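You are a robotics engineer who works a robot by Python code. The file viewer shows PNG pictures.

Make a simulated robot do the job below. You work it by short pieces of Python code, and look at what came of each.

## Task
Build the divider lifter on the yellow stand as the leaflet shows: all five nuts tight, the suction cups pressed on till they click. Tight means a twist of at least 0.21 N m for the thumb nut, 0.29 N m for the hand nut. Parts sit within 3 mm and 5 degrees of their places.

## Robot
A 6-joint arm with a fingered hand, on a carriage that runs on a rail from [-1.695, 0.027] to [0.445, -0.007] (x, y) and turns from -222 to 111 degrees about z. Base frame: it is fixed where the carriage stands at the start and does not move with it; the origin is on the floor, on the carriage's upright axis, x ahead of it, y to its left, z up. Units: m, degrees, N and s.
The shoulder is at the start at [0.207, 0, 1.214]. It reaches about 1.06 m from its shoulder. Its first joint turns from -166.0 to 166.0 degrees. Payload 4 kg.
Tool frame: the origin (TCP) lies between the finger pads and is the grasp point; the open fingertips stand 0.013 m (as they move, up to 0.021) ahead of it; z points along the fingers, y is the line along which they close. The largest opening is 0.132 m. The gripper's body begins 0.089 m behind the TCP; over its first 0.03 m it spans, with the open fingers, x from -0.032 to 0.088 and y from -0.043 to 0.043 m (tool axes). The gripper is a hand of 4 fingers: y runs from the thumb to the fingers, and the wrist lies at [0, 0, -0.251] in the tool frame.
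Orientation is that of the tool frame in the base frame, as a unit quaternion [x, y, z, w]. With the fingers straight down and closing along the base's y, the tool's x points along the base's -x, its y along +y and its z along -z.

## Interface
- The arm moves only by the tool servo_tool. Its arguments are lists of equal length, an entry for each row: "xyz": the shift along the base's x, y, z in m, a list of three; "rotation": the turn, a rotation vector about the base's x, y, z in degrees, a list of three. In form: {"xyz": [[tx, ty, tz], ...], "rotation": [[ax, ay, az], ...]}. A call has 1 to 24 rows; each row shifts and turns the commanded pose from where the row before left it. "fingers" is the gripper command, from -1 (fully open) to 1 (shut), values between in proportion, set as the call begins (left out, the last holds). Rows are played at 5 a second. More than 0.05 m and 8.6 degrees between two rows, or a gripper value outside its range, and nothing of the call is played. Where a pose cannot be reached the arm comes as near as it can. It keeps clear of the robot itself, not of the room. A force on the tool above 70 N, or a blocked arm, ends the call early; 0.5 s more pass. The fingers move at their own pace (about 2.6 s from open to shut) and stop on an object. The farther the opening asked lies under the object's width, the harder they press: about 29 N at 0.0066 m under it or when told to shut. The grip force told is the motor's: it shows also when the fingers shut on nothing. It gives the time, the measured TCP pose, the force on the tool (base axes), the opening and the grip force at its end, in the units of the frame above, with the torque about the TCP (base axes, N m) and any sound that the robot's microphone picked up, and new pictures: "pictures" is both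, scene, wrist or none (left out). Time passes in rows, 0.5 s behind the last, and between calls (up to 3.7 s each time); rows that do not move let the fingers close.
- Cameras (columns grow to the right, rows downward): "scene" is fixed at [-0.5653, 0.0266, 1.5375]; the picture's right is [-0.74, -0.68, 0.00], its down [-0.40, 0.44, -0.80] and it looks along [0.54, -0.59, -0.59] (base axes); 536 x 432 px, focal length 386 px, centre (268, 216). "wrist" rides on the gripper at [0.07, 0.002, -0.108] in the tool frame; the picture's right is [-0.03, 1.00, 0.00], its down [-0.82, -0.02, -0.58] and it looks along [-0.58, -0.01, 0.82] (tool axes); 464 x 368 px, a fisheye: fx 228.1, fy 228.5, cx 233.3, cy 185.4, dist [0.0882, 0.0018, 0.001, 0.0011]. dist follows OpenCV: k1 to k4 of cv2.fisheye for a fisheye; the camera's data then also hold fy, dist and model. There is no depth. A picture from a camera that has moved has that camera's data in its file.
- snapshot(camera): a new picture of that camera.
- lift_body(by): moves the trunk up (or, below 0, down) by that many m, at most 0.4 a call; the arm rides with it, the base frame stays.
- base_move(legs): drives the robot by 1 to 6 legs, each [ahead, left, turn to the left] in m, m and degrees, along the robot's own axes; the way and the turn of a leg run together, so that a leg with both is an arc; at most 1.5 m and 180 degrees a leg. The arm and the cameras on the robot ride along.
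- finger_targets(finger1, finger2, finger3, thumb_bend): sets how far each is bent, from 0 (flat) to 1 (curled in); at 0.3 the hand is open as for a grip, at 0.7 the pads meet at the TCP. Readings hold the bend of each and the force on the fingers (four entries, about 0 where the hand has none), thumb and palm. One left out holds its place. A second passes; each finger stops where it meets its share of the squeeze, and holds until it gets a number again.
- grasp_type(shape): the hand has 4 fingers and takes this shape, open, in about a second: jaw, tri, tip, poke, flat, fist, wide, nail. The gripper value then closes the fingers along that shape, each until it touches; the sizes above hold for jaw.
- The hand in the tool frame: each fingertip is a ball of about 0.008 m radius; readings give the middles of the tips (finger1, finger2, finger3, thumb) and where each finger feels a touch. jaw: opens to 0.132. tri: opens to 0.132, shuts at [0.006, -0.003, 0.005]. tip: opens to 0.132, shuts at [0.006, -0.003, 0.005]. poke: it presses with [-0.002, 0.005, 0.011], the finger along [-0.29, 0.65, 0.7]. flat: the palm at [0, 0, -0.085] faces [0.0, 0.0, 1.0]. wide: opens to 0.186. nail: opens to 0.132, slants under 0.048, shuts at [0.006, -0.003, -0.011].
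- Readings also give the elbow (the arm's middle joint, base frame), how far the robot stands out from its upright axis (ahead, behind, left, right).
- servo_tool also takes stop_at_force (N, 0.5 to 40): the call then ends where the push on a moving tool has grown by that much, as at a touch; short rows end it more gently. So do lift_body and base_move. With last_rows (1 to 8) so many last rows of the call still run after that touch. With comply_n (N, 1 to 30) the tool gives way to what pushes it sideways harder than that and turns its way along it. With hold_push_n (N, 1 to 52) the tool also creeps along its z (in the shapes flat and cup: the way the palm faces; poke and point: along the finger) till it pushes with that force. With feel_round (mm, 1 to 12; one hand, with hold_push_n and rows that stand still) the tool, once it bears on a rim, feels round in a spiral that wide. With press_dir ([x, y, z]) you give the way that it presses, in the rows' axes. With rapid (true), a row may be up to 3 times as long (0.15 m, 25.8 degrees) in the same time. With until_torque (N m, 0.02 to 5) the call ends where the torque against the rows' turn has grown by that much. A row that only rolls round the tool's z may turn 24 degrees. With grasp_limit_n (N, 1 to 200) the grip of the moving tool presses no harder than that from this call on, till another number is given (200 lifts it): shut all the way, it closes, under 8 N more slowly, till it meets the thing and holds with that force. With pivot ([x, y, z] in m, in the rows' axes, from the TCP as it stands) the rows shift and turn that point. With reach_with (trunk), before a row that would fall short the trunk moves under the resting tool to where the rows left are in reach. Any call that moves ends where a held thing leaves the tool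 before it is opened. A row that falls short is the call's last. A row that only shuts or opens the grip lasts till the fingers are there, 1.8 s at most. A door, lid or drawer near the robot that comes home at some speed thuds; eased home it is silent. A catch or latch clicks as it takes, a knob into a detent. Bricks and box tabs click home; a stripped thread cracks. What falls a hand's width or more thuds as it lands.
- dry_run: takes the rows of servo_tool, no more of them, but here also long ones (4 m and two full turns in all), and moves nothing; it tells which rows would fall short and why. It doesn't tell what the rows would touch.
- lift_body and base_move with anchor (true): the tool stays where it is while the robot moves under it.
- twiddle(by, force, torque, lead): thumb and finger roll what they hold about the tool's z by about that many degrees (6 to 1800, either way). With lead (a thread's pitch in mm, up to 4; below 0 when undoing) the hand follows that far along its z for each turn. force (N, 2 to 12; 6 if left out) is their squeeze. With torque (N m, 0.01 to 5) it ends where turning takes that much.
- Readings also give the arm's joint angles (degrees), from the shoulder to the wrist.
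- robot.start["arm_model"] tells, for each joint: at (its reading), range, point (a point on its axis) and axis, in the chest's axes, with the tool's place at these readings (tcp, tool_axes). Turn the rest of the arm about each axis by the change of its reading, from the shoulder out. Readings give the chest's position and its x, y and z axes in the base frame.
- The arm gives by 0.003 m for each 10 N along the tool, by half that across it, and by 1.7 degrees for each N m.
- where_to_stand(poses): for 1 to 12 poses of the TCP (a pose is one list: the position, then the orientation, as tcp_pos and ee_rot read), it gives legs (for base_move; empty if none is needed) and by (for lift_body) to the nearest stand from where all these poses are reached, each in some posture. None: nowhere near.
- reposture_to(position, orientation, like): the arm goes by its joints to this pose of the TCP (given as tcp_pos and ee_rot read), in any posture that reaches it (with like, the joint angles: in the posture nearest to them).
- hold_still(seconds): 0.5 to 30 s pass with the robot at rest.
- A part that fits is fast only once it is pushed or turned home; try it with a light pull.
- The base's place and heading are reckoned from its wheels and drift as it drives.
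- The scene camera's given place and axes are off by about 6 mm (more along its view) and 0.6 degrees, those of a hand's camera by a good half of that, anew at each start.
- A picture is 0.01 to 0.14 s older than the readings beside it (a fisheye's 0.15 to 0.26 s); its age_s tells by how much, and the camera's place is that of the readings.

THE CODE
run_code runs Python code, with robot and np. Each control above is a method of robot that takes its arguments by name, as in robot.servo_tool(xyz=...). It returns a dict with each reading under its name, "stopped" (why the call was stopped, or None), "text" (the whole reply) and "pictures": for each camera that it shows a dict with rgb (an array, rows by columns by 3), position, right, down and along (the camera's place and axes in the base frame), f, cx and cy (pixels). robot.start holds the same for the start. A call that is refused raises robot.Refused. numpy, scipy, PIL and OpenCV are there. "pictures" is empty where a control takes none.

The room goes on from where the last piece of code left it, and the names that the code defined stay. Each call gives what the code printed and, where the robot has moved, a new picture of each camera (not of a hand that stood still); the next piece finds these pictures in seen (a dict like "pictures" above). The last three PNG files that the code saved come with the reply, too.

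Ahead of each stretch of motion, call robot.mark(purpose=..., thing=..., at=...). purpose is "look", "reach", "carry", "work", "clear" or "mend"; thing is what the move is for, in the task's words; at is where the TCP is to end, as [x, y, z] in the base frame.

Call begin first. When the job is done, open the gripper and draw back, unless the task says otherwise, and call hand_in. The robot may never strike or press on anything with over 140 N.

Request:
begin()

```text
The code runs in /workdir/runs/start0.
clock: 0.0
tcp_pos: [0.608, -0.4692, 1.1814]
ee_rot: [0.0, 1.0, 0.0, 0.0]
wrist_force: [0.1, 0.4, 0.4]
torque: [0.0, -0.02, 0.03]
width: 0.1317
grip_force: 0.1
shape: jaw
bend: [0.3, 0.3, 0.3, 0.3]
finger forces: [0.1, 0.0, 0.0, 0.1, 0.0, 0.0]
fingertips: [[0.018, 0.0738, 0.0052], [-0.0184, 0.0739, 0.0053], [-0.0187, -0.0744, 0.0048], [0.0181, -0.074, 0.0049]]
joint angles: [49.6, 32.1, 0.0, 82.6, 0.0, 65.4, -139.6]
elbow: [0.3732, -0.1984, 1.5526]
trunk travel left (down, up): [-0.529, 0.099]
robot x, y, heading: [-0.0017, 0.0002, -0.0]
stands out: [0.677, 1.927, 0.238, 0.553]
chest position: [0.2072, 0.0012, 1.2142]
chest axes: [[1.0, 0.0, 0.0], [0.0, 1.0, 0.0], [0.0, 0.0, 1.0]]
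at 0 s; pictures: scene, wrist
```

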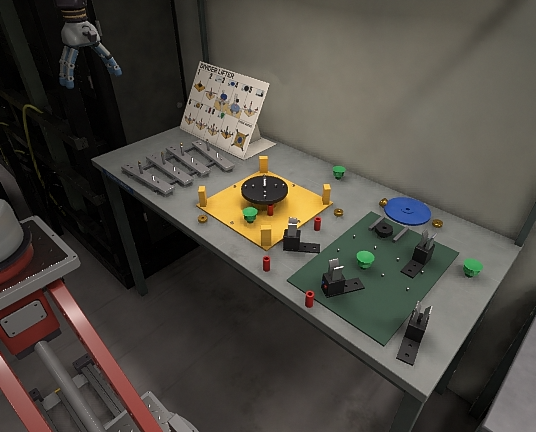

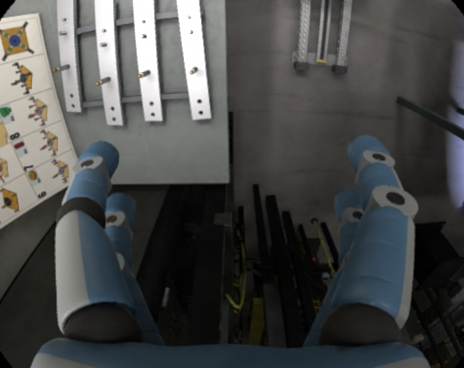

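```python
import numpy as np, cv2, json
from PIL import Image
st=robot.start
print({k:(v if k not in('pictures','text') else None) for k,v in st.items()})
for c,p in st['pictures'].items():
    print(c,{k:v for k,v in p.items() if k!='rgb'})
def save(img,name,s=3,box=None):
    if box: img=img[box[1]:box[3],box[0]:box[2]]
    Image.fromarray(cv2.resize(img,None,fx=s,fy=s,interpolation=cv2.INTER_CUBIC)).save(name)
sc=st['pictures']['scene']['rgb']
save(sc,'a.png',4,(160,50,400,260))
save(sc,'b.png',4,(240,150,520,380))
save(sc,'c.png',10,(175,55,280,165))
```

```text
{'stopped': None, 'text': None, 'clock': 0.0, 'tcp_pos': [0.608, -0.4692, 1.1814], 'ee_rot': [0.0, 1.0, 0.0, 0.0], 'wrist_force': [0.1, 0.4, 0.4], 'torque': [0.0, -0.02, 0.03], 'width': 0.1317, 'grip_force': 0.1, 'shape': 'jaw', 'bend': [0.3, 0.3, 0.3, 0.3], 'finger forces': [0.1, 0.0, 0.0, 0.1, 0.0, 0.0], 'fingertips': [[0.018, 0.0738, 0.0052], [-0.0184, 0.0739, 0.0053], [-0.0187, -0.0744, 0.0048], [0.0181, -0.074, 0.0049]], 'joint angles': [49.6, 32.1, 0.0, 82.6, 0.0, 65.4, -139.6], 'elbow': [0.3732, -0.1984, 1.5526], 'trunk travel left (down, up)': [-0.529, 0.099], 'robot x, y, heading': [-0.0017, 0.0002, -0.0], 'stands out': [0.677, 1.927, 0.238, 0.553], 'chest position': [0.2072, 0.0012, 1.2142], 'chest axes': [[1.0, 0.0, 0.0], [0.0, 1.0, 0.0], [0.0, 0.0, 1.0]], 'pictures': None, 'arm_model': {'at': [49.63, 32.06, 0.0, 82.58, 0.0, 65.36, -139.64], 'range': [[-164.0, 164.0], [-84.0, 118.0], [0.0, 0.0], [2.0, 147.0], [-164.0, 164.0], [-115.0, 115.0], [-172.0, 172.0]], 'point': [[0.0, 0.0, -0.1625], [0.0, 0.0, 0.0], [0.0437, -0.0514, 0.1078], [0.1677, -0.1973, 0.3381], [0.2494, -0.2934, 0.3243], [0.3999, -0.4705, 0.2177], [0.3999, -0.4705, 0.1477]], 'axis': [[0.0, 0.0, -1.0], [0.7619, 0.6477, 0.0], [0.0, 0.0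, 0.0], [0.7619, 0.6477, 0.0], [0.5887, -0.6925, -0.417], [0.7619, 0.6477, 0.0], [-0.0001, 0.0, -1.0]], 'slides': [False, False, False, False, False, False, False], 'tcp': [0.3999, -0.4705, -0.0337], 'tool_axes': [[-1.0, -0.0001, 0.0001], [-0.0001, 1.0, 0.0], [-0.0001, 0.0, -1.0]]}}
scene {'position': array([-0.5653,  0.0266,  1.5375]), 'right': array([-0.7361, -0.6769,  0.    ]), 'down': array([-0.4022,  0.4374, -0.8043]), 'along': array([ 0.5444, -0.592 , -0.5942]), 'f': 385.9, 'cx': 268.0, 'cy': 216.0, 'age_s': 0.137}
wrist {'position': array([ 0.5372, -0.4686,  1.2885]), 'right': array([ 0.0247,  0.9997, -0.001 ]), 'down': array([ 0.8163, -0.0195,  0.5774]), 'along': array([ 0.5772, -0.0151, -0.8165]), 'f': 228.1, 'cx': 233.3, 'cy': 185.4, 'fy': 228.5, 'dist': array([0.0882, 0.0018, 0.001 , 0.0011]), 'model': 'fisheye', 'age_s': 0.202}
at 0 s; pictures: a.png, b.png, c.png
```

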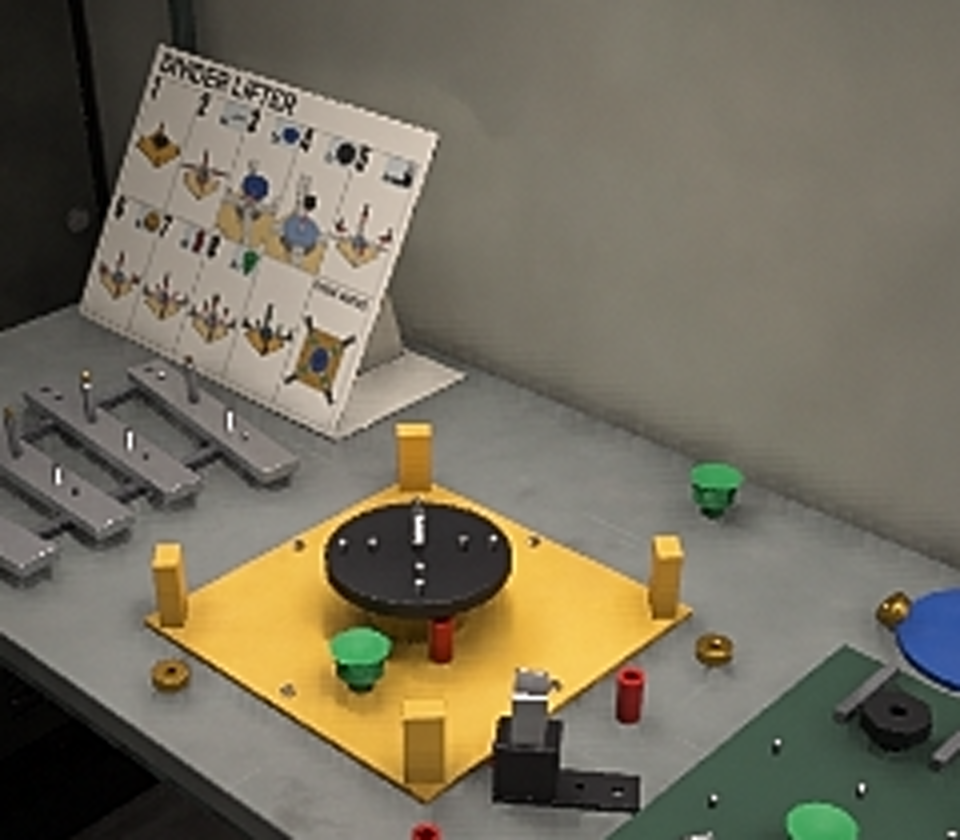

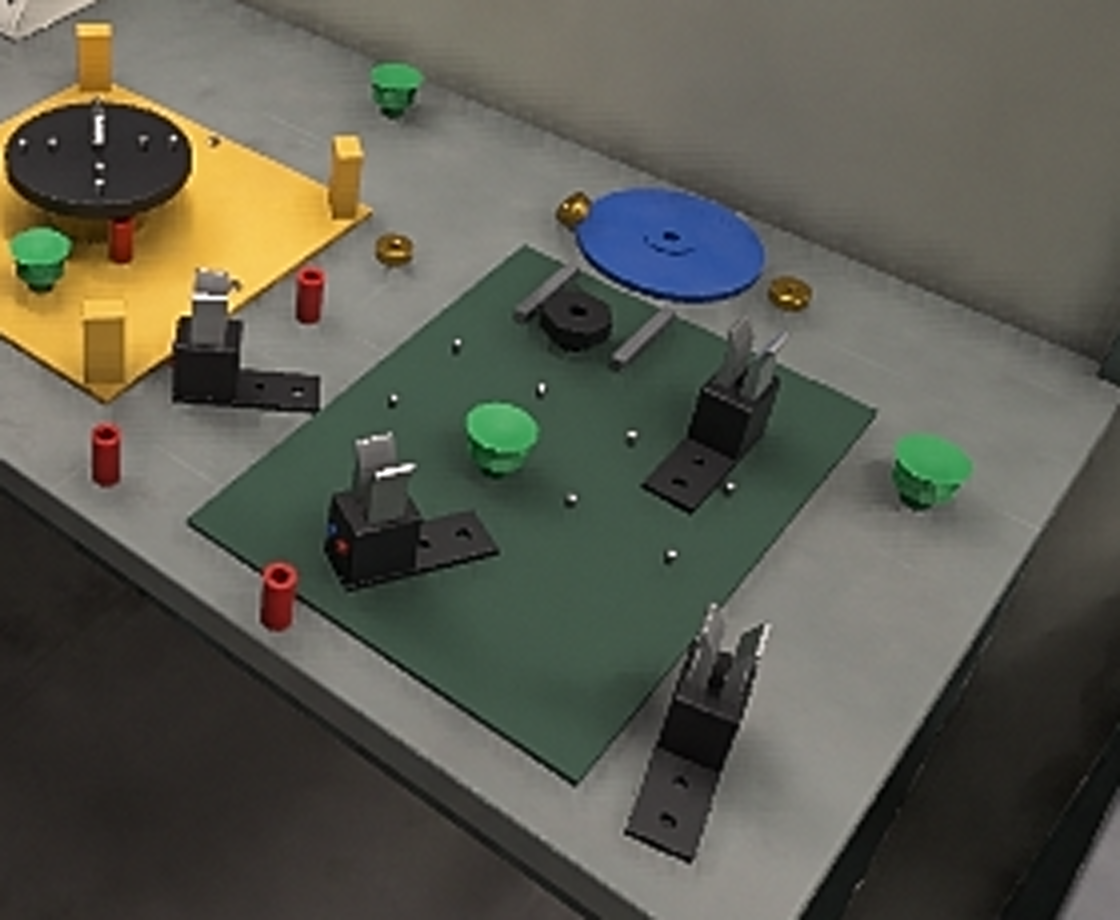

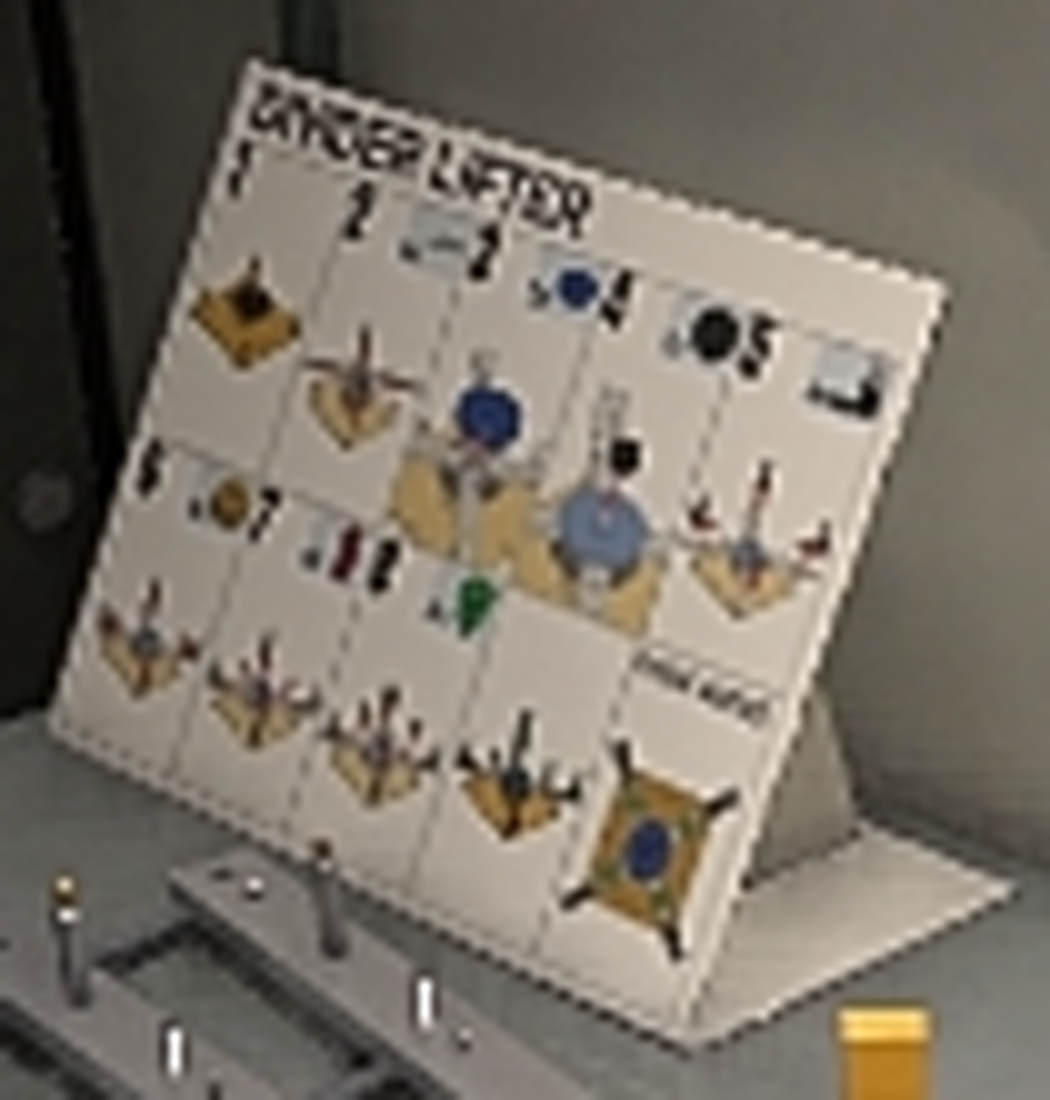

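```python
from scipy.spatial.transform import Rotation as Rot
def ray(p,u,v):
    if p.get('model')=='fisheye':
        K=np.array([[p['f'],0,p['cx']],[0,p['fy'],p['cy']],[0,0,1.]])
        x=(u-p['cx'])/p['f']; y=(v-p['cy'])/p['fy']; rd=np.hypot(x,y); k=p['dist']
        th=rd
        for _ in range(20):
            f=th*(1+k[0]*th**2+k[1]*th**4+k[2]*th**6+k[3]*th**8)-rd
            df=1+3*k[0]*th**2+5*k[1]*th**4+7*k[2]*th**6+9*k[3]*th**8
            th-=f/df
        s=np.sin(th)/max(rd,1e-9)
        d=np.array([x*s,y*s,np.cos(th)])
    else:
        d=np.array([(u-p['cx'])/p['f'],(v-p['cy'])/p['f'],1.])
    d=d[0]*np.array(p['right'])+d[1]*np.array(p['down'])+d[2]*np.array(p['along'])
    return np.array(p['position']),d/np.linalg.norm(d)
def proj(p,X):
    X=np.asarray(X,float); d=X-np.array(p['position'])
    x=d@np.array(p['right']); y=d@np.array(p['down']); z=d@np.array(p['along'])
    if p.get('model')=='fisheye':
        r=np.hypot(x,y); th=np.arctan2(r,z); k=p['dist']
        rd=th*(1+k[0]*th**2+k[1]*th**4+k[2]*th**6+k[3]*th**8)
        s=rd/np.maximum(r,1e-12)
        return np.stack([p['cx']+p['f']*x*s,p['cy']+p['fy']*y*s],-1)
    return np.stack([p['cx']+p['f']*x/z,p['cy']+p['f']*y/z],-1)
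def onz(p,u,v,z):
    o,d=ray(p,u,v); return o+d*(z-o[2])/d[2]
def tri(obs):
    A=np.zeros((3,3));b=np.zeros(3)
    for p,u,v in obs:
        o,d=ray(p,u,v); M=np.eye(3)-np.outer(d,d); A+=M; b+=M@o
    X=np.linalg.solve(A,b)
    return X,[np.round(proj(p,X)-[u,v],1).tolist() for p,u,v in obs]
np.set_printoptions(precision=4,suppress=True,linewidth=160)
S0=st['pictures']['scene'];W0=st['pictures']['wrist']
def zoom(p,name,box=None,s=4,pts=None,grid=20,gamma=1.0):
    img=p['rgb'] if isinstance(p,dict) else p
    H,W=img.shape[:2]
    if box is None: box=(0,0,W,H)
    x0,y0,x1,y1=[int(b) for b in box]; x0=max(0,x0);y0=max(0,y0);x1=min(W,x1);y1=min(H,y1)
    im=cv2.resize(img[y0:y1,x0:x1],None,fx=s,fy=s,interpolation=cv2.INTER_CUBIC)
    if gamma!=1: im=(255*(im/255.)**gamma).astype(np.uint8)
    im=np.ascontiguousarray(im)
    if grid:
        for x in range((x0//grid+1)*grid,x1,grid):
            X=int((x-x0+.5)*s); cv2.line(im,(X,0),(X,8),(255,255,0),1); cv2.putText(im,str(x),(X-12,20),0,.4,(255,255,0),1)
        for y in range((y0//grid+1)*grid,y1,grid):
            Y=int((y-y0+.5)*s); cv2.line(im,(0,Y),(8,Y),(255,255,0),1); cv2.putText(im,str(y),(10,Y+4),0,.4,(255,255,0),1)
    if pts is not None:
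        for q in np.atleast_2d(pts):
            cv2.drawMarker(im,(int(round((q[0]-x0+.5)*s-.5)),int(round((q[1]-y0+.5)*s-.5))),(255,0,255),cv2.MARKER_CROSS,7,1)
    Image.fromarray(im).save(name)
zoom(W0,'a.png',(0,0,240,240),5)
zoom(S0,'b.png',(80,120,250,220),7,grid=10)
print(tri([(S0,91,159),(W0,229,183)]))
```

```text
(array([ 0.8567, -0.4916,  0.8218]), [[-1.3, -0.1], [-1.6, -0.9]])
at 0 s; pictures: a.png, b.png
```

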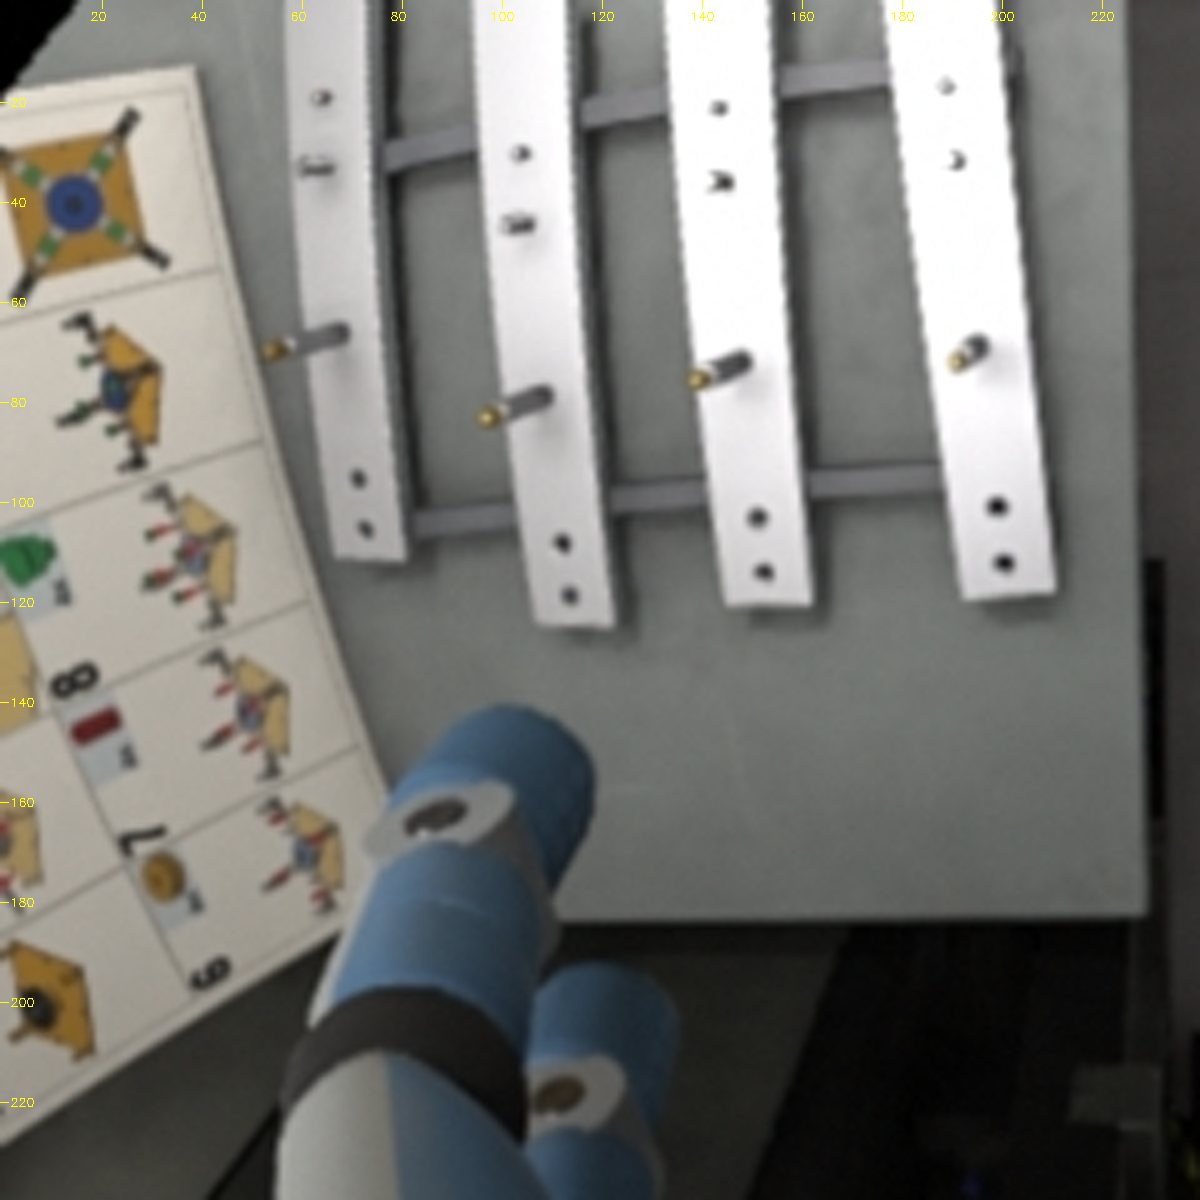

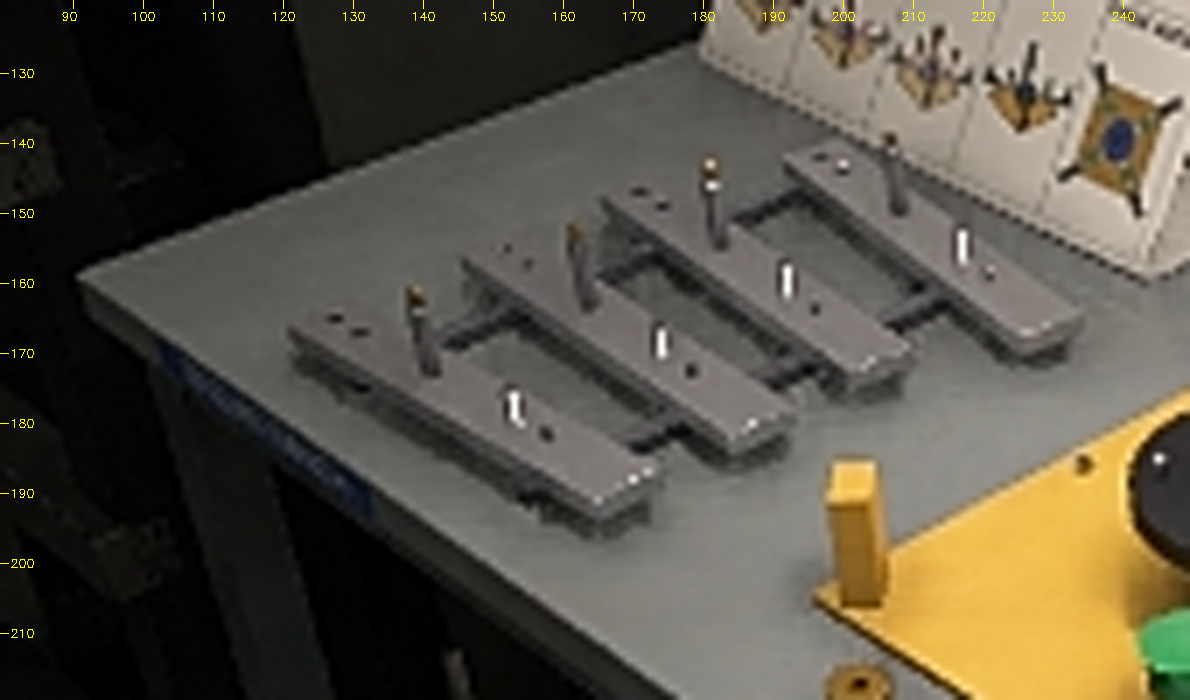

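```python
for n,a,b in [('hole arm1 outer',(127.3,164.8),(200.3,112)),('hole arm1 inner',(130.8,166.8),(198.8,100.7)),('tip1',(138.7,161),(190.7,71.4)),('tip3',(181,143),(96.7,82.5)),('pin1',(157.5,181.3),(188.5,16.5)),('pin3',(195.8,163.3),(103.5,30.3))]:
    print(n,tri([(S0,*a),(W0,*b)]))
zt=0.82
for n,u,v,dz in [('stand L',196.5,205,0),('stand near',266,250,0),('stand R',333,203,0),('hub',264.5,189.5,.06),('leaf L',180,128,0),('leaf R',244,159,0),('table far R',522,247,0),('table near R',426,396,0),('mat1',287,280,0),('mat2',384,345,0),('mat3',459,252,0),('mat4',372,211,0),('disc',407.5,210,.01),('handnut',384,229,.015),('nut1',202.5,218,.005),('nut2',338.5,212,.005),('nut3',383.5,202,.005),('nut4',437.5,223,.005),('sl1',270,215,0),('sl2',317,229,0),('sl3',266.5,270,0),('sl4',309.5,306,0),('cup1',250,221,0),('cup2',338.5,178,0),('cup3',364.5,268,0),('cup4',469,276,0),('g1',292,250,0),('g2',333,292,0),('g3',423,260,0),('g4',417,336,0)]:
    print(n,onz(S0,u,v,zt+dz))
zoom(S0,'a.png',(185,140,345,260),7,grid=10)
zoom(S0,'b.png',(325,180,495,300),7,grid=10)
```

```text
hole arm1 outer (array([ 0.6689, -0.5427,  0.8439]), [[-1.4, 0.3], [-2.3, -0.8]])
hole arm1 inner (array([ 0.6459, -0.5434,  0.8438]), [[-1.3, 0.3], [-2.2, -0.8]])
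tip1 (array([ 0.5829, -0.5463,  0.889 ]), [[-1.5, 0.4], [-2.9, -1.0]])
tip3 (array([ 0.5829, -0.7277,  0.8895]), [[-1.6, 1.3], [-4.3, -0.2]])
pin1 (array([ 0.4895, -0.5508,  0.8421]), [[-1.4, 0.6], [-2.8, -0.9]])
pin3 (array([ 0.4906, -0.7184,  0.8415]), [[-1.5, 1.2], [-3.7, -0.4]])
stand L [ 0.3041 -0.5751  0.82  ]
stand near [-0.0121 -0.5667  0.82  ]
stand R [-0.0163 -0.8853  0.82  ]
hub [ 0.1407 -0.7247  0.88  ]
leaf L [ 0.839 -0.912  0.82 ]
leaf R [ 0.4151 -0.9009  0.82  ]
table far R [-0.5353 -1.0651  0.82  ]
table near R [-0.5243 -0.4657  0.82  ]
mat1 [-0.13   -0.5185  0.82  ]
mat2 [-0.4084 -0.5132  0.82  ]
mat3 [-0.4125 -0.9235  0.82  ]
mat4 [-0.1336 -0.9322  0.82  ]
disc [-0.2192 -0.9993  0.83  ]
handnut [-0.2153 -0.8562  0.835 ]
nut1 [ 0.2292 -0.5388  0.825 ]
nut2 [-0.0617 -0.8493  0.825 ]
nut3 [-0.1382 -0.9954  0.825 ]
nut4 [-0.3151 -1.0049  0.825 ]
sl1 [ 0.091  -0.6964  0.82  ]
sl2 [-0.0602 -0.7393  0.82  ]
sl3 [-0.0669 -0.5096  0.82  ]
sl4 [-0.2244 -0.4899  0.82  ]
cup1 [ 0.1153 -0.6317  0.82  ]
cup2 [ 0.061  -1.0305  0.82  ]
cup3 [-0.2527 -0.6906  0.82  ]
cup4 [-0.4671 -0.8478  0.82  ]
g1 [-0.0656 -0.6159  0.82  ]
g2 [-0.24   -0.5644  0.82  ]
g3 [-0.3531 -0.8249  0.82  ]
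g4 [-0.4505 -0.583   0.82  ]
at 0 s; pictures: a.png, b.png
```

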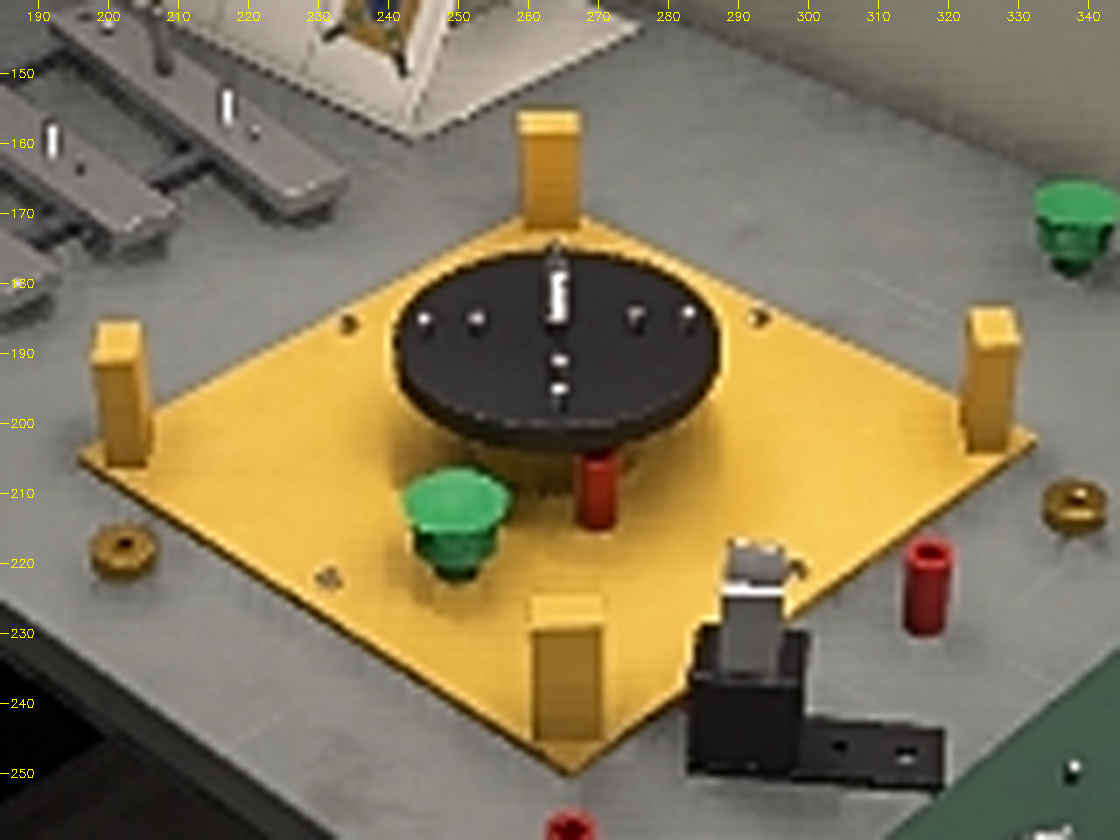

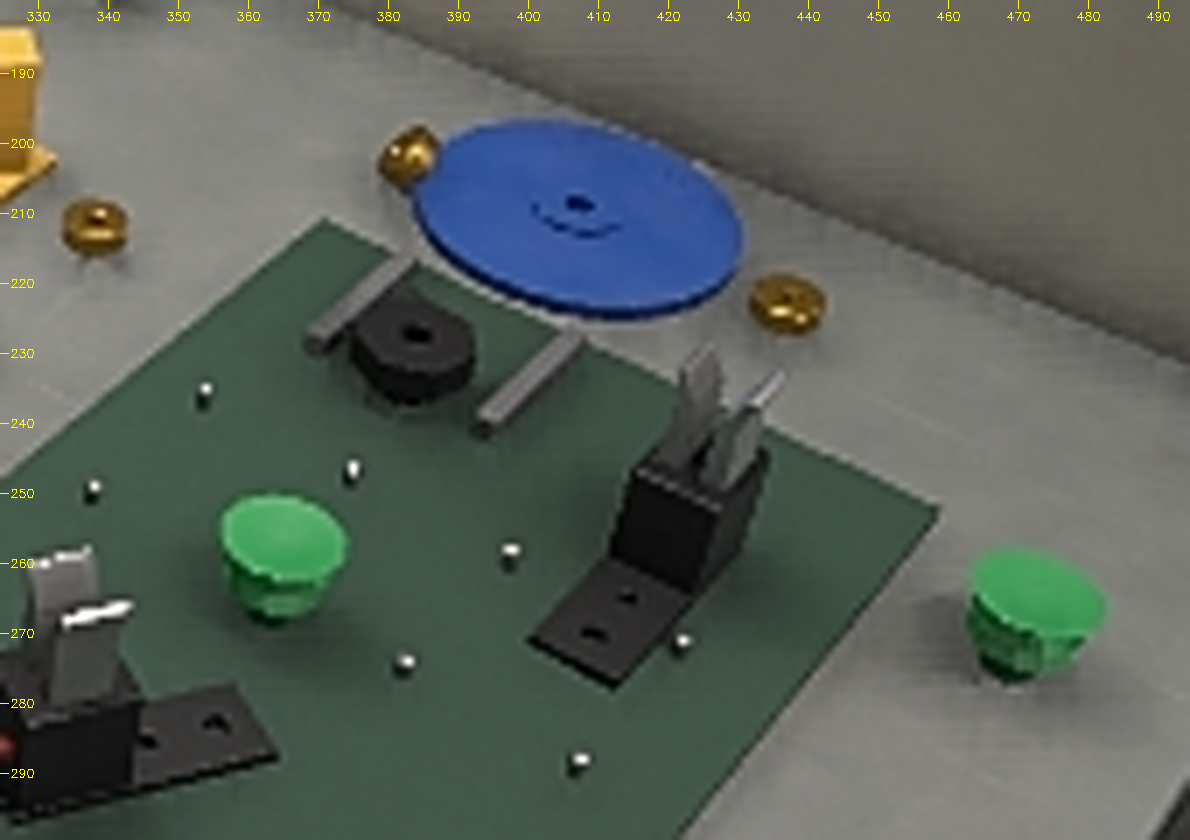

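```python
def Rtool(psi,tilt=0.0,roll=0.0):
    # psi: azimuth of tool x; tilt>0 swings the fingers toward the tool's -x side (camera looks further ahead)
    c,s=np.cos(np.radians(psi)),np.sin(np.radians(psi))
    R=np.array([[c,s,0],[s,-c,0],[0,0,-1.]]).T
    R=np.stack([np.array([c,s,0]),np.array([s,-c,0]),np.array([0,0,-1.])],1)
    return R@Rot.from_euler('y',-tilt,degrees=True).as_matrix()@Rot.from_euler('x',roll,degrees=True).as_matrix()
def Q(R): return Rot.from_matrix(R).as_quat().tolist()
print(Q(Rtool(180)),Rtool(90,35))
P=lambda x,y,z,psi,t=0:[x,y,z]+Q(Rtool(psi,t))
print(robot.where_to_stand(poses=[P(.6,-.55,.84,0),P(.6,-.81,.84,0),P(.07,-.80,.89,43.5),P(.21,-.80,.89,133.5),P(.21,-.66,.89,-136.5),P(.627,-.84,1.04,90,35)]))
print(robot.where_to_stand(poses=[P(-.219,-1.0,.83,90)]))
print(robot.where_to_stand(poses=[P(.061,-1.03,.84,90)]))
print(robot.where_to_stand(poses=[P(-.315,-1.005,.83,90)]))
```

```text
[6.123233995736766e-17, 1.0, 0.0, 0.0] [[ 0.      1.     -0.    ]
 [ 0.8192 -0.     -0.5736]
 [-0.5736  0.     -0.8192]]
{'stopped': None, 'text': 'legs: [[0.0906, -0.0014, 0.0], [0.0, 0.0, -60.0]]\nby: -0.2', 'legs': [[0.0906, -0.0014, 0.0], [0.0, 0.0, -60.0]], 'by': -0.2, 'pictures': {}}
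{'stopped': None, 'text': 'legs: [[-0.093, 0.0015, 0.0], [0.0, 0.0, -90.0]]\nby: -0.2', 'legs': [[-0.093, 0.0015, 0.0], [0.0, 0.0, -90.0]], 'by': -0.2, 'pictures': {}}
{'stopped': None, 'text': 'legs: [[0.0, 0.0, -90.0]]\nby: -0.2', 'legs': [[0.0, 0.0, -90.0]], 'by': -0.2, 'pictures': {}}
{'stopped': None, 'text': 'legs: [[-0.2094, 0.0033, 0.0], [0.0, 0.0, -90.0]]\nby: -0.2', 'legs': [[-0.2094, 0.0033, 0.0], [0.0, 0.0, -90.0]], 'by': -0.2, 'pictures': {}}
at 0 s; pictures: scene, wrist
```

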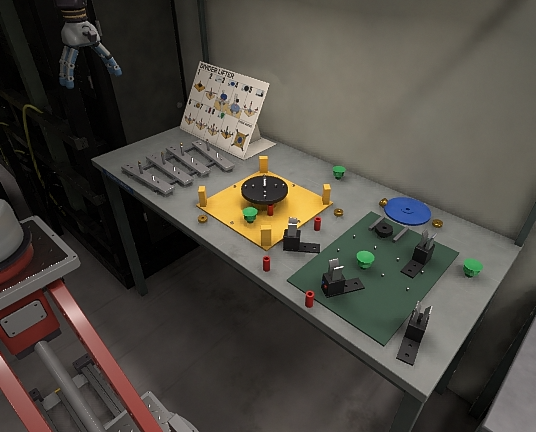

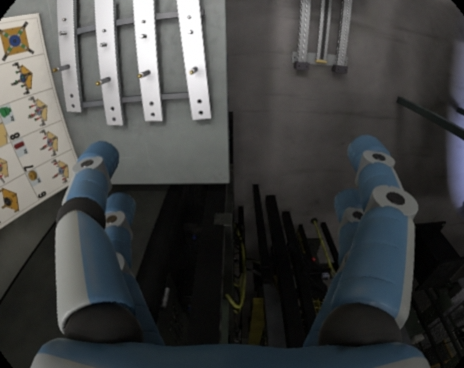

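```python
for uv in [(78,257),(53,233),(0,295),(0,225)]:
    print(uv,onz(S0,*uv,1.05),onz(S0,*uv,1.0))
AM=st['arm_model']
def fk(q):
    R=np.array(AM['tool_axes']).T; p=np.array(AM['tcp'])
    for i in range(6,-1,-1):
        a=np.array(AM['axis'][i]); 
        if not a.any(): continue
        r=Rot.from_rotvec(a/np.linalg.norm(a)*np.radians(q[i]-AM['at'][i])).as_matrix()
        o=np.array(AM['point'][i]); p=o+r@(p-o); R=r@R
    return p,R
from scipy.optimize import least_squares
def ik(p,R,cp,cR,q0):
    pl=cR.T@(np.array(p)-cp); Rl=cR.T@R
    idx=[0,1,3,4,5,6]
    def f(x):
        q=np.zeros(7); q[idx]=x; a,b=fk(q)
        return np.r_[(a-pl),0.2*Rot.from_matrix(b@Rl.T).as_rotvec()]
    r=least_squares(f,np.array(q0,float)[idx]); q=np.zeros(7); q[idx]=r.x
    return np.round(q,1),round(float(np.linalg.norm(r.fun)),4)
zoom(S0,'a.png',(0,180,220,432),4,gamma=.7)
for y in [-1.03,-1.05,-1.07,-1.1,-1.15]:
    print(y,robot.where_to_stand(poses=[P(0,y,.84,90)])['text'])
```

```text
(78, 257) [ 0.0545 -0.1256  1.05  ] [ 0.1181 -0.1413  1.    ]
(53, 233) [ 0.16   -0.1248  1.05  ] [ 0.2344 -0.1404  1.    ]
(0, 295) [0.0599 0.0058 1.05  ] [0.1241 0.0037 1.    ]
(0, 225) [ 0.2668 -0.0622  1.05  ] [ 0.3521 -0.0714  1.    ]
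-1.03 legs: [[0.0, 0.0, -90.0]]
by: -0.2
-1.05 legs: [[0.0, 0.0, -90.0]]
by: -0.2
-1.07 legs: None
by: None
-1.1 legs: None
by: None
-1.15 legs: None
by: None
at 0 s; pictures: scene, wrist, a.png
```

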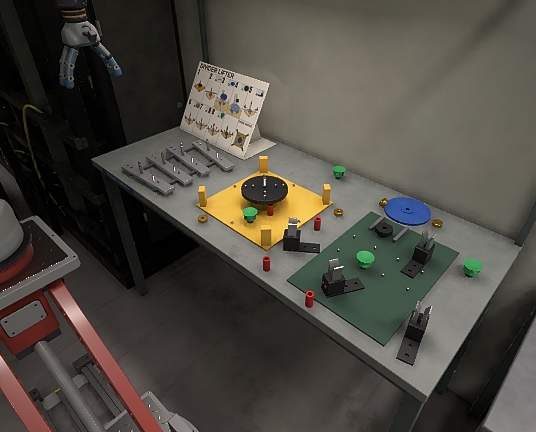

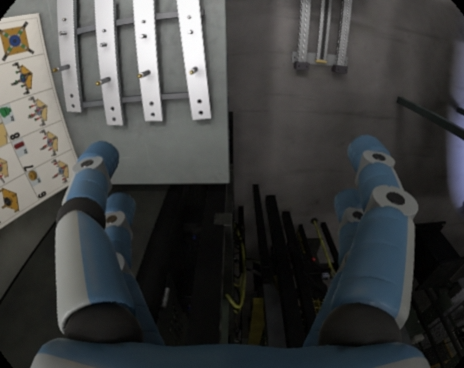

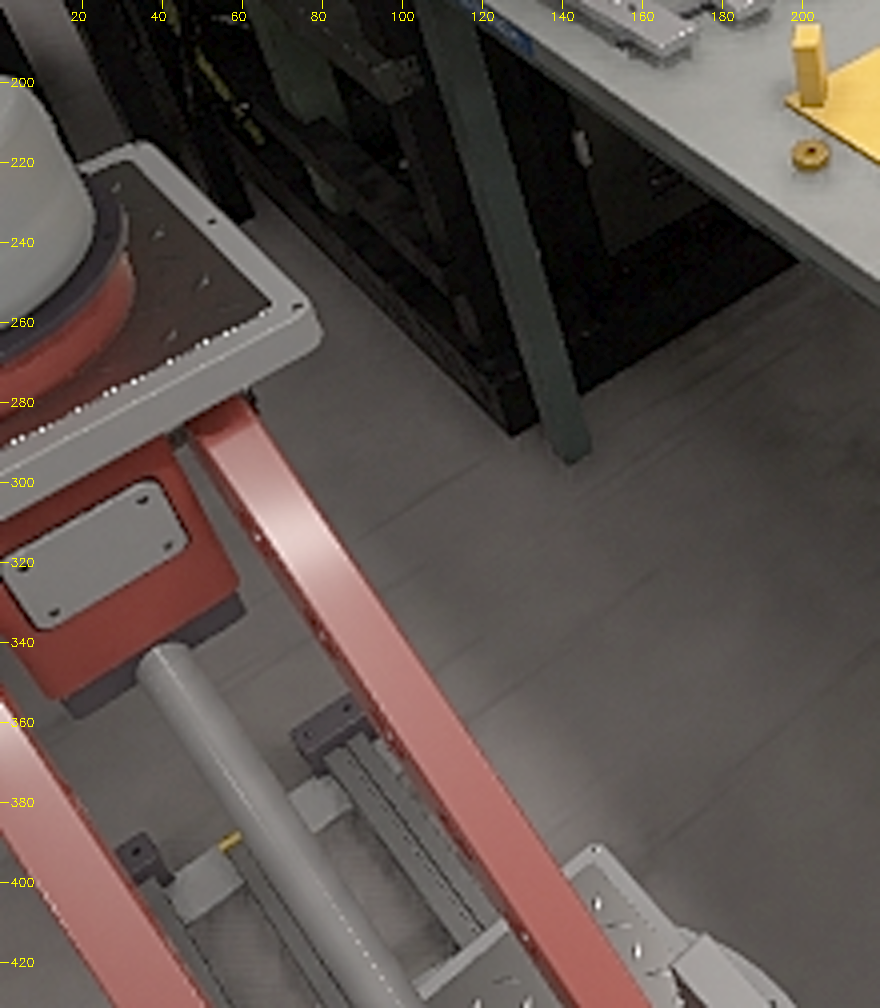

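```python
LOG=[]
def show(r,keys=('clock','tcp_pos','wrist_force','torque','width','grip_force','stopped')):
    global last
    last=r
    R=Rot.from_quat(r['ee_rot']).as_matrix()
    psi=np.degrees(np.arctan2(R[1,0],R[0,0]))
    print({k:r.get(k) for k in keys},'psi %.2f'%psi,'z',np.round(R[:,2],3),'q',r['joint angles'])
    known=('clock','tcp_pos','ee_rot','wrist_force','torque','width','grip_force','shape','bend','finger forces','fingertips','joint angles','elbow','trunk travel','robot x','stands out','chest ','at ')
    for l in r['text'].split('\n'):
        if not l.startswith(known): print('   |',l)
    return r
robot.mark(purpose='reach',thing='stand and arms of the lifter',at=[0.608,-0.469,1.03])
r=show(robot.base_move(legs=[[0.16,-0.0025,0],[0,0,-90]],anchor=True))
print(r['text'])
if not r['stopped']:
    r=show(robot.lift_body(by=-0.17)); print(r['text'])
```

```text
{'clock': 16.2, 'tcp_pos': [0.6158, -0.4623, 1.1812], 'wrist_force': [-0.2, -0.3, 0.8], 'torque': [-0.03, -0.02, -0.02], 'width': 0.1317, 'grip_force': 0.0, 'stopped': None} psi -178.74 z [ 0.    -0.002 -1.   ] q [-60.1, 19.9, 0.0, 102.4, -0.1, 57.7, -120.1]
clock: 16.2
tcp_pos: [0.6158, -0.4623, 1.1812]
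ee_rot: [-0.011, 1.0, -0.001, 0.0]
wrist_force: [-0.2, -0.3, 0.8]
torque: [-0.03, -0.02, -0.02]
width: 0.1317
grip_force: 0.0
shape: jaw
bend: [0.3, 0.3, 0.3, 0.3]
finger forces: [0.1, 0.1, 0.0, 0.0, 0.1, 0.1]
fingertips: [[0.018, 0.0738, 0.0052], [-0.0184, 0.0739, 0.0053], [-0.0187, -0.0744, 0.0048], [0.0181, -0.074, 0.0049]]
joint angles: [-60.1, 19.9, 0.0, 102.4, -0.1, 57.7, -120.1]
elbow: [0.3184, -0.2968, 1.5993]
trunk travel left (down, up): [-0.529, 0.099]
robot x, y, heading: [0.1517, -0.0043, -88.9]
stands out: [0.55, 0.3, 0.524, 2.083]
chest position: [0.1589, -0.2088, 1.2142]
chest axes: [[0.0175, -0.9998, 0.0], [0.9998, 0.0175, 0.0], [0.0, 0.0, 1.0]]
{'clock': 18.8, 'tcp_pos': [0.6156, -0.4611, 1.0117], 'wrist_force': [-0.2, 0.1, -0.6], 'torque': [0.01, 0.03, 0.03], 'width': 0.1317, 'grip_force': 0.1, 'stopped': None} psi -178.74 z [ 0.    -0.002 -1.   ] q [-69.6, 15.2, 0.0, 109.3, -0.1, 55.5, -110.6]
clock: 18.8
tcp_pos: [0.6156, -0.4611, 1.0117]
ee_rot: [-0.011, 1.0, -0.001, 0.0]
wrist_force: [-0.2, 0.1, -0.6]
torque: [0.01, 0.03, 0.03]
width: 0.1317
grip_force: 0.1
shape: jaw
bend: [0.3, 0.3, 0.3, 0.3]
finger forces: [0.0, 0.0, 0.0, 0.1, 0.0, 0.1]
fingertips: [[0.018, 0.0738, 0.0052], [-0.0184, 0.0739, 0.0053], [-0.0187, -0.0744, 0.0048], [0.0181, -0.074, 0.0049]]
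joint angles: [-69.6, 15.2, 0.0, 109.3, -0.1, 55.5, -110.6]
elbow: [0.3003, -0.3495, 1.4434]
trunk travel left (down, up): [-0.359, 0.269]
robot x, y, heading: [0.1517, -0.0043, -88.9]
stands out: [0.55, 0.3, 0.524, 2.083]
chest position: [0.16, -0.3001, 1.044]
chest axes: [[0.0175, -0.9998, 0.0], [0.9998, 0.0175, 0.0], [0.0, 0.0, 1.0]]
at 19 s; pictures: scene, wrist
```

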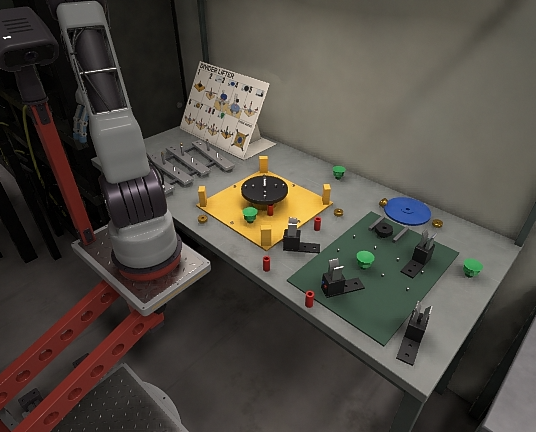

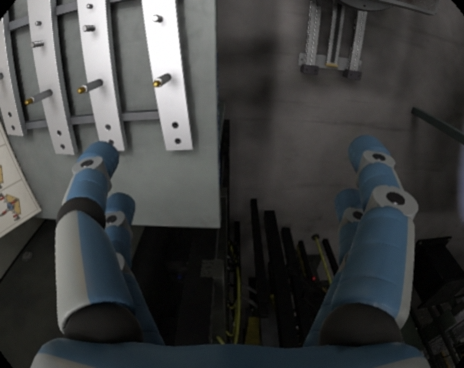

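```python
from scipy.spatial.transform import Slerp
VIEWS=[]
def addview(p,r,name):
    v=dict(p); v['tcp']=np.array(r['tcp_pos']); v['R']=Rot.from_quat(r['ee_rot']).as_matrix(); v['name']=name
    VIEWS.append(v); return v
V={}
V['w1']=addview(seen['wrist'],last,'w1')
def cur():
    return np.array(last['tcp_pos']),Rot.from_quat(last['ee_rot']).as_matrix()
def psi_of(R): return np.degrees(np.arctan2(R[1,0],R[0,0]))
def plan(wps,v=0.035,w=7.0,start=None,ease=True,smooth=2):
    # wps: list of (pos,R); returns rows along a rounded path
    p0,R0=start or cur()
    ps=[p0];Rs=[Rot.from_matrix(R0)];ts=[0.]
    for p,R in wps:
        p=np.array(p,float);R=Rot.from_matrix(R) if R is not None else Rs[-1]
        d=max(np.linalg.norm(p-ps[-1])/v,np.degrees((R*Rs[-1].inv()).magnitude())/w,1e-3)
        ps.append(p);Rs.append(R);ts.append(ts[-1]+d)
    T=ts[-1]; n=int(np.ceil(T+(1.5 if ease and T>1.5 else 0)))
    wt=np.ones(n)
    if ease and n>=4: wt[0]=wt[-1]=.45; wt[1]=wt[-2]=.85
    s=np.r_[0,np.cumsum(wt)]/wt.sum()*T; s[-1]=T
    ps=np.array(ps); P_=np.stack([np.interp(s,ts,ps[:,i]) for i in range(3)],1)
    if len(wps)>1:
        for _ in range(smooth): P_[1:-1]=.25*P_[:-2]+.5*P_[1:-1]+.25*P_[2:]
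    RR=Slerp(ts,Rot.concatenate(Rs))(np.clip(s,0,T))
    xyz=np.diff(P_,axis=0); rot=np.degrees((RR[1:]*RR[:-1].inv()).as_rotvec())
    return xyz,rot,P_,RR
def check(P_,RR):
    q=last['joint angles'];cp=np.array(last['chest position']);cR=np.array(last['chest axes']).T
    out=[]
    for p,R in zip(P_,RR):
        q,e=ik(p,R.as_matrix(),cp,cR,q); rg=np.array(AM['range'])
        if e>.002 or (q<rg[:,0]-.01).any() or (q>rg[:,1]+.01).any(): out.append((np.round(p,3),q,e))
    return out,q
def go(wps,v=0.035,w=7.0,name=None,pics=None,force=False,smooth=2,**kw):
    xyz,rot,P_,RR=plan(wps,v,w,smooth=smooth)
    bad,q=check(P_,RR)
    if bad and not force:
        print('NOT PLAYED',bad[0],bad[-1]); raise RuntimeError('unreachable')
    n=len(xyz); k=int(np.ceil(n/24)); idx=np.array_split(np.arange(n),k)
    for j,i in enumerate(idx):
        a=dict(kw)
        if j==k-1 and (name or pics): a['pictures']=pics or 'wrist'
        r=robot.servo_tool(xyz=xyz[i].tolist(),rotation=rot[i].tolist(),**a)
        if r['stopped']: break
    show(r); print('   err mm',np.round((np.array(r['tcp_pos'])-P_[-1])*1000,1))
    if name: V[name]=addview(robot.snapshot(camera='wrist')['pictures']['wrist'],r,name)
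    return r
Rl=Rtool(90,40); cam=np.array([0.57,-0.745,1.07]); tcp=cam-Rl@np.array([.07,.002,-.108]); print(tcp)
robot.mark(purpose='look',thing='leaflet',at=tcp.tolist())
r=go([(tcp,Rl)],name='leaf')
im=np.rot90(V['leaf']['rgb'],2).copy()
zoom(im,'a.png',(20,80,400,368),3,grid=0)
```

```text
[ 0.568  -0.868   1.0323]
{'clock': 22.5, 'tcp_pos': [0.5671, -0.8681, 1.0335], 'wrist_force': [0.2, 0.7, 0.3], 'torque': [-0.02, -0.01, 0.04], 'width': 0.1317, 'grip_force': 0.1, 'stopped': None} psi 89.83 z [ 0.002 -0.643 -0.766] q [-44.1, 28.4, 0.0, 94.7, -49.1, 36.9, -9.6]
   | joints allow a turn about the tool's z of: [180.0, -160.0]
   err mm [-0.9 -0.1  1.2]
at 22 s; pictures: scene, wrist, a.png
```

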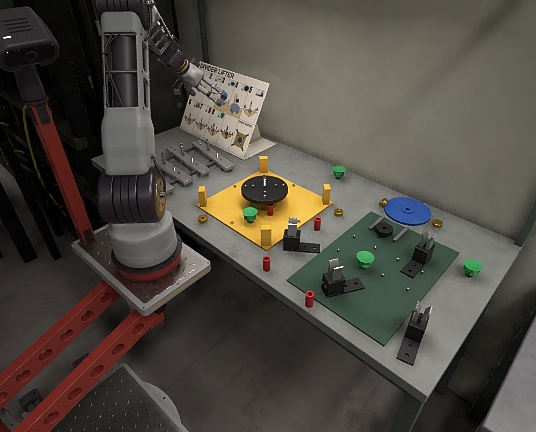

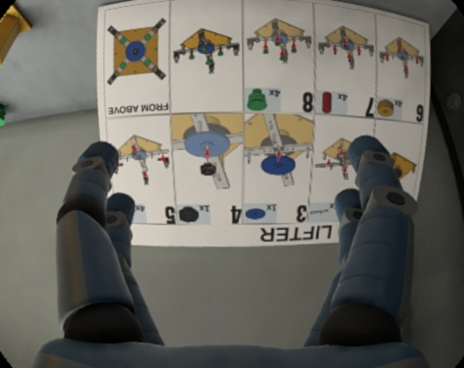

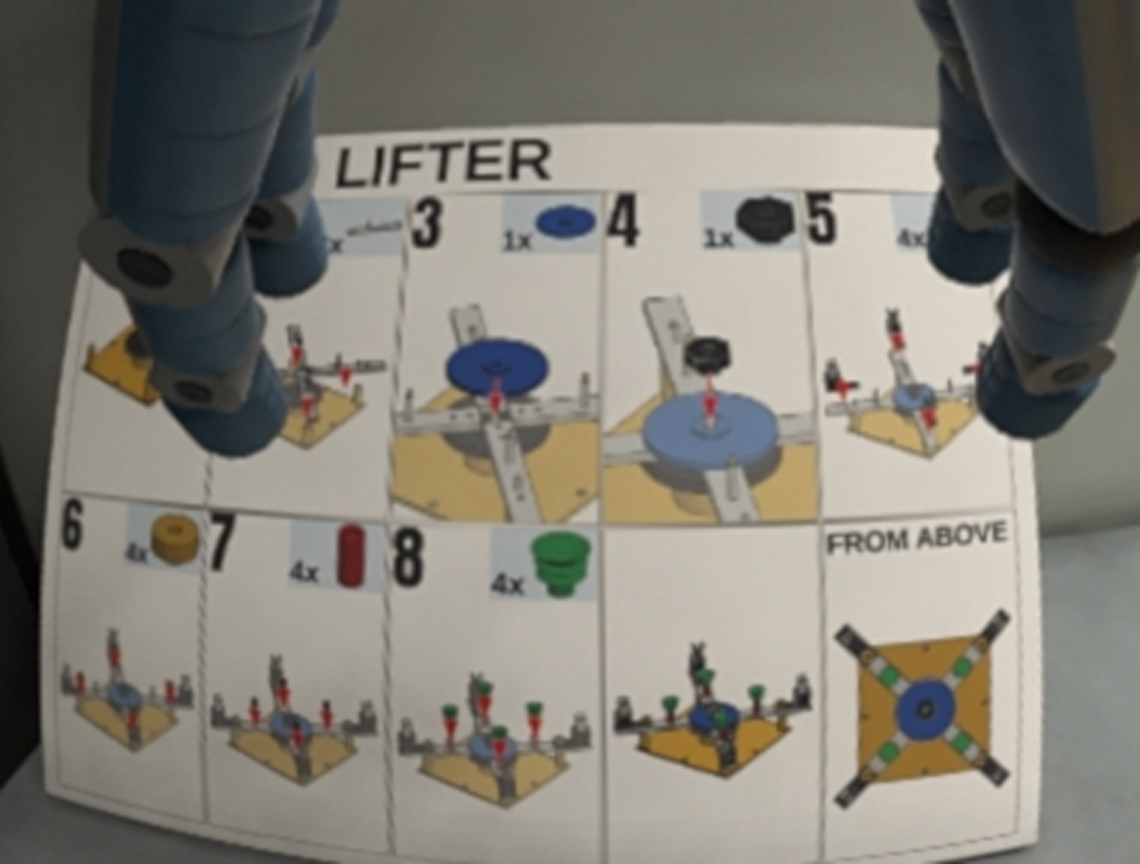

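```python
zoom(im,'a.png',(215,245,375,365),8,grid=0)
zoom(im,'b.png',(35,245,225,360),7,grid=0)
zoom(im,'c.png',(140,140,360,258),6,grid=0)
```

```text
at 22 s; pictures: a.png, b.png, c.png
```

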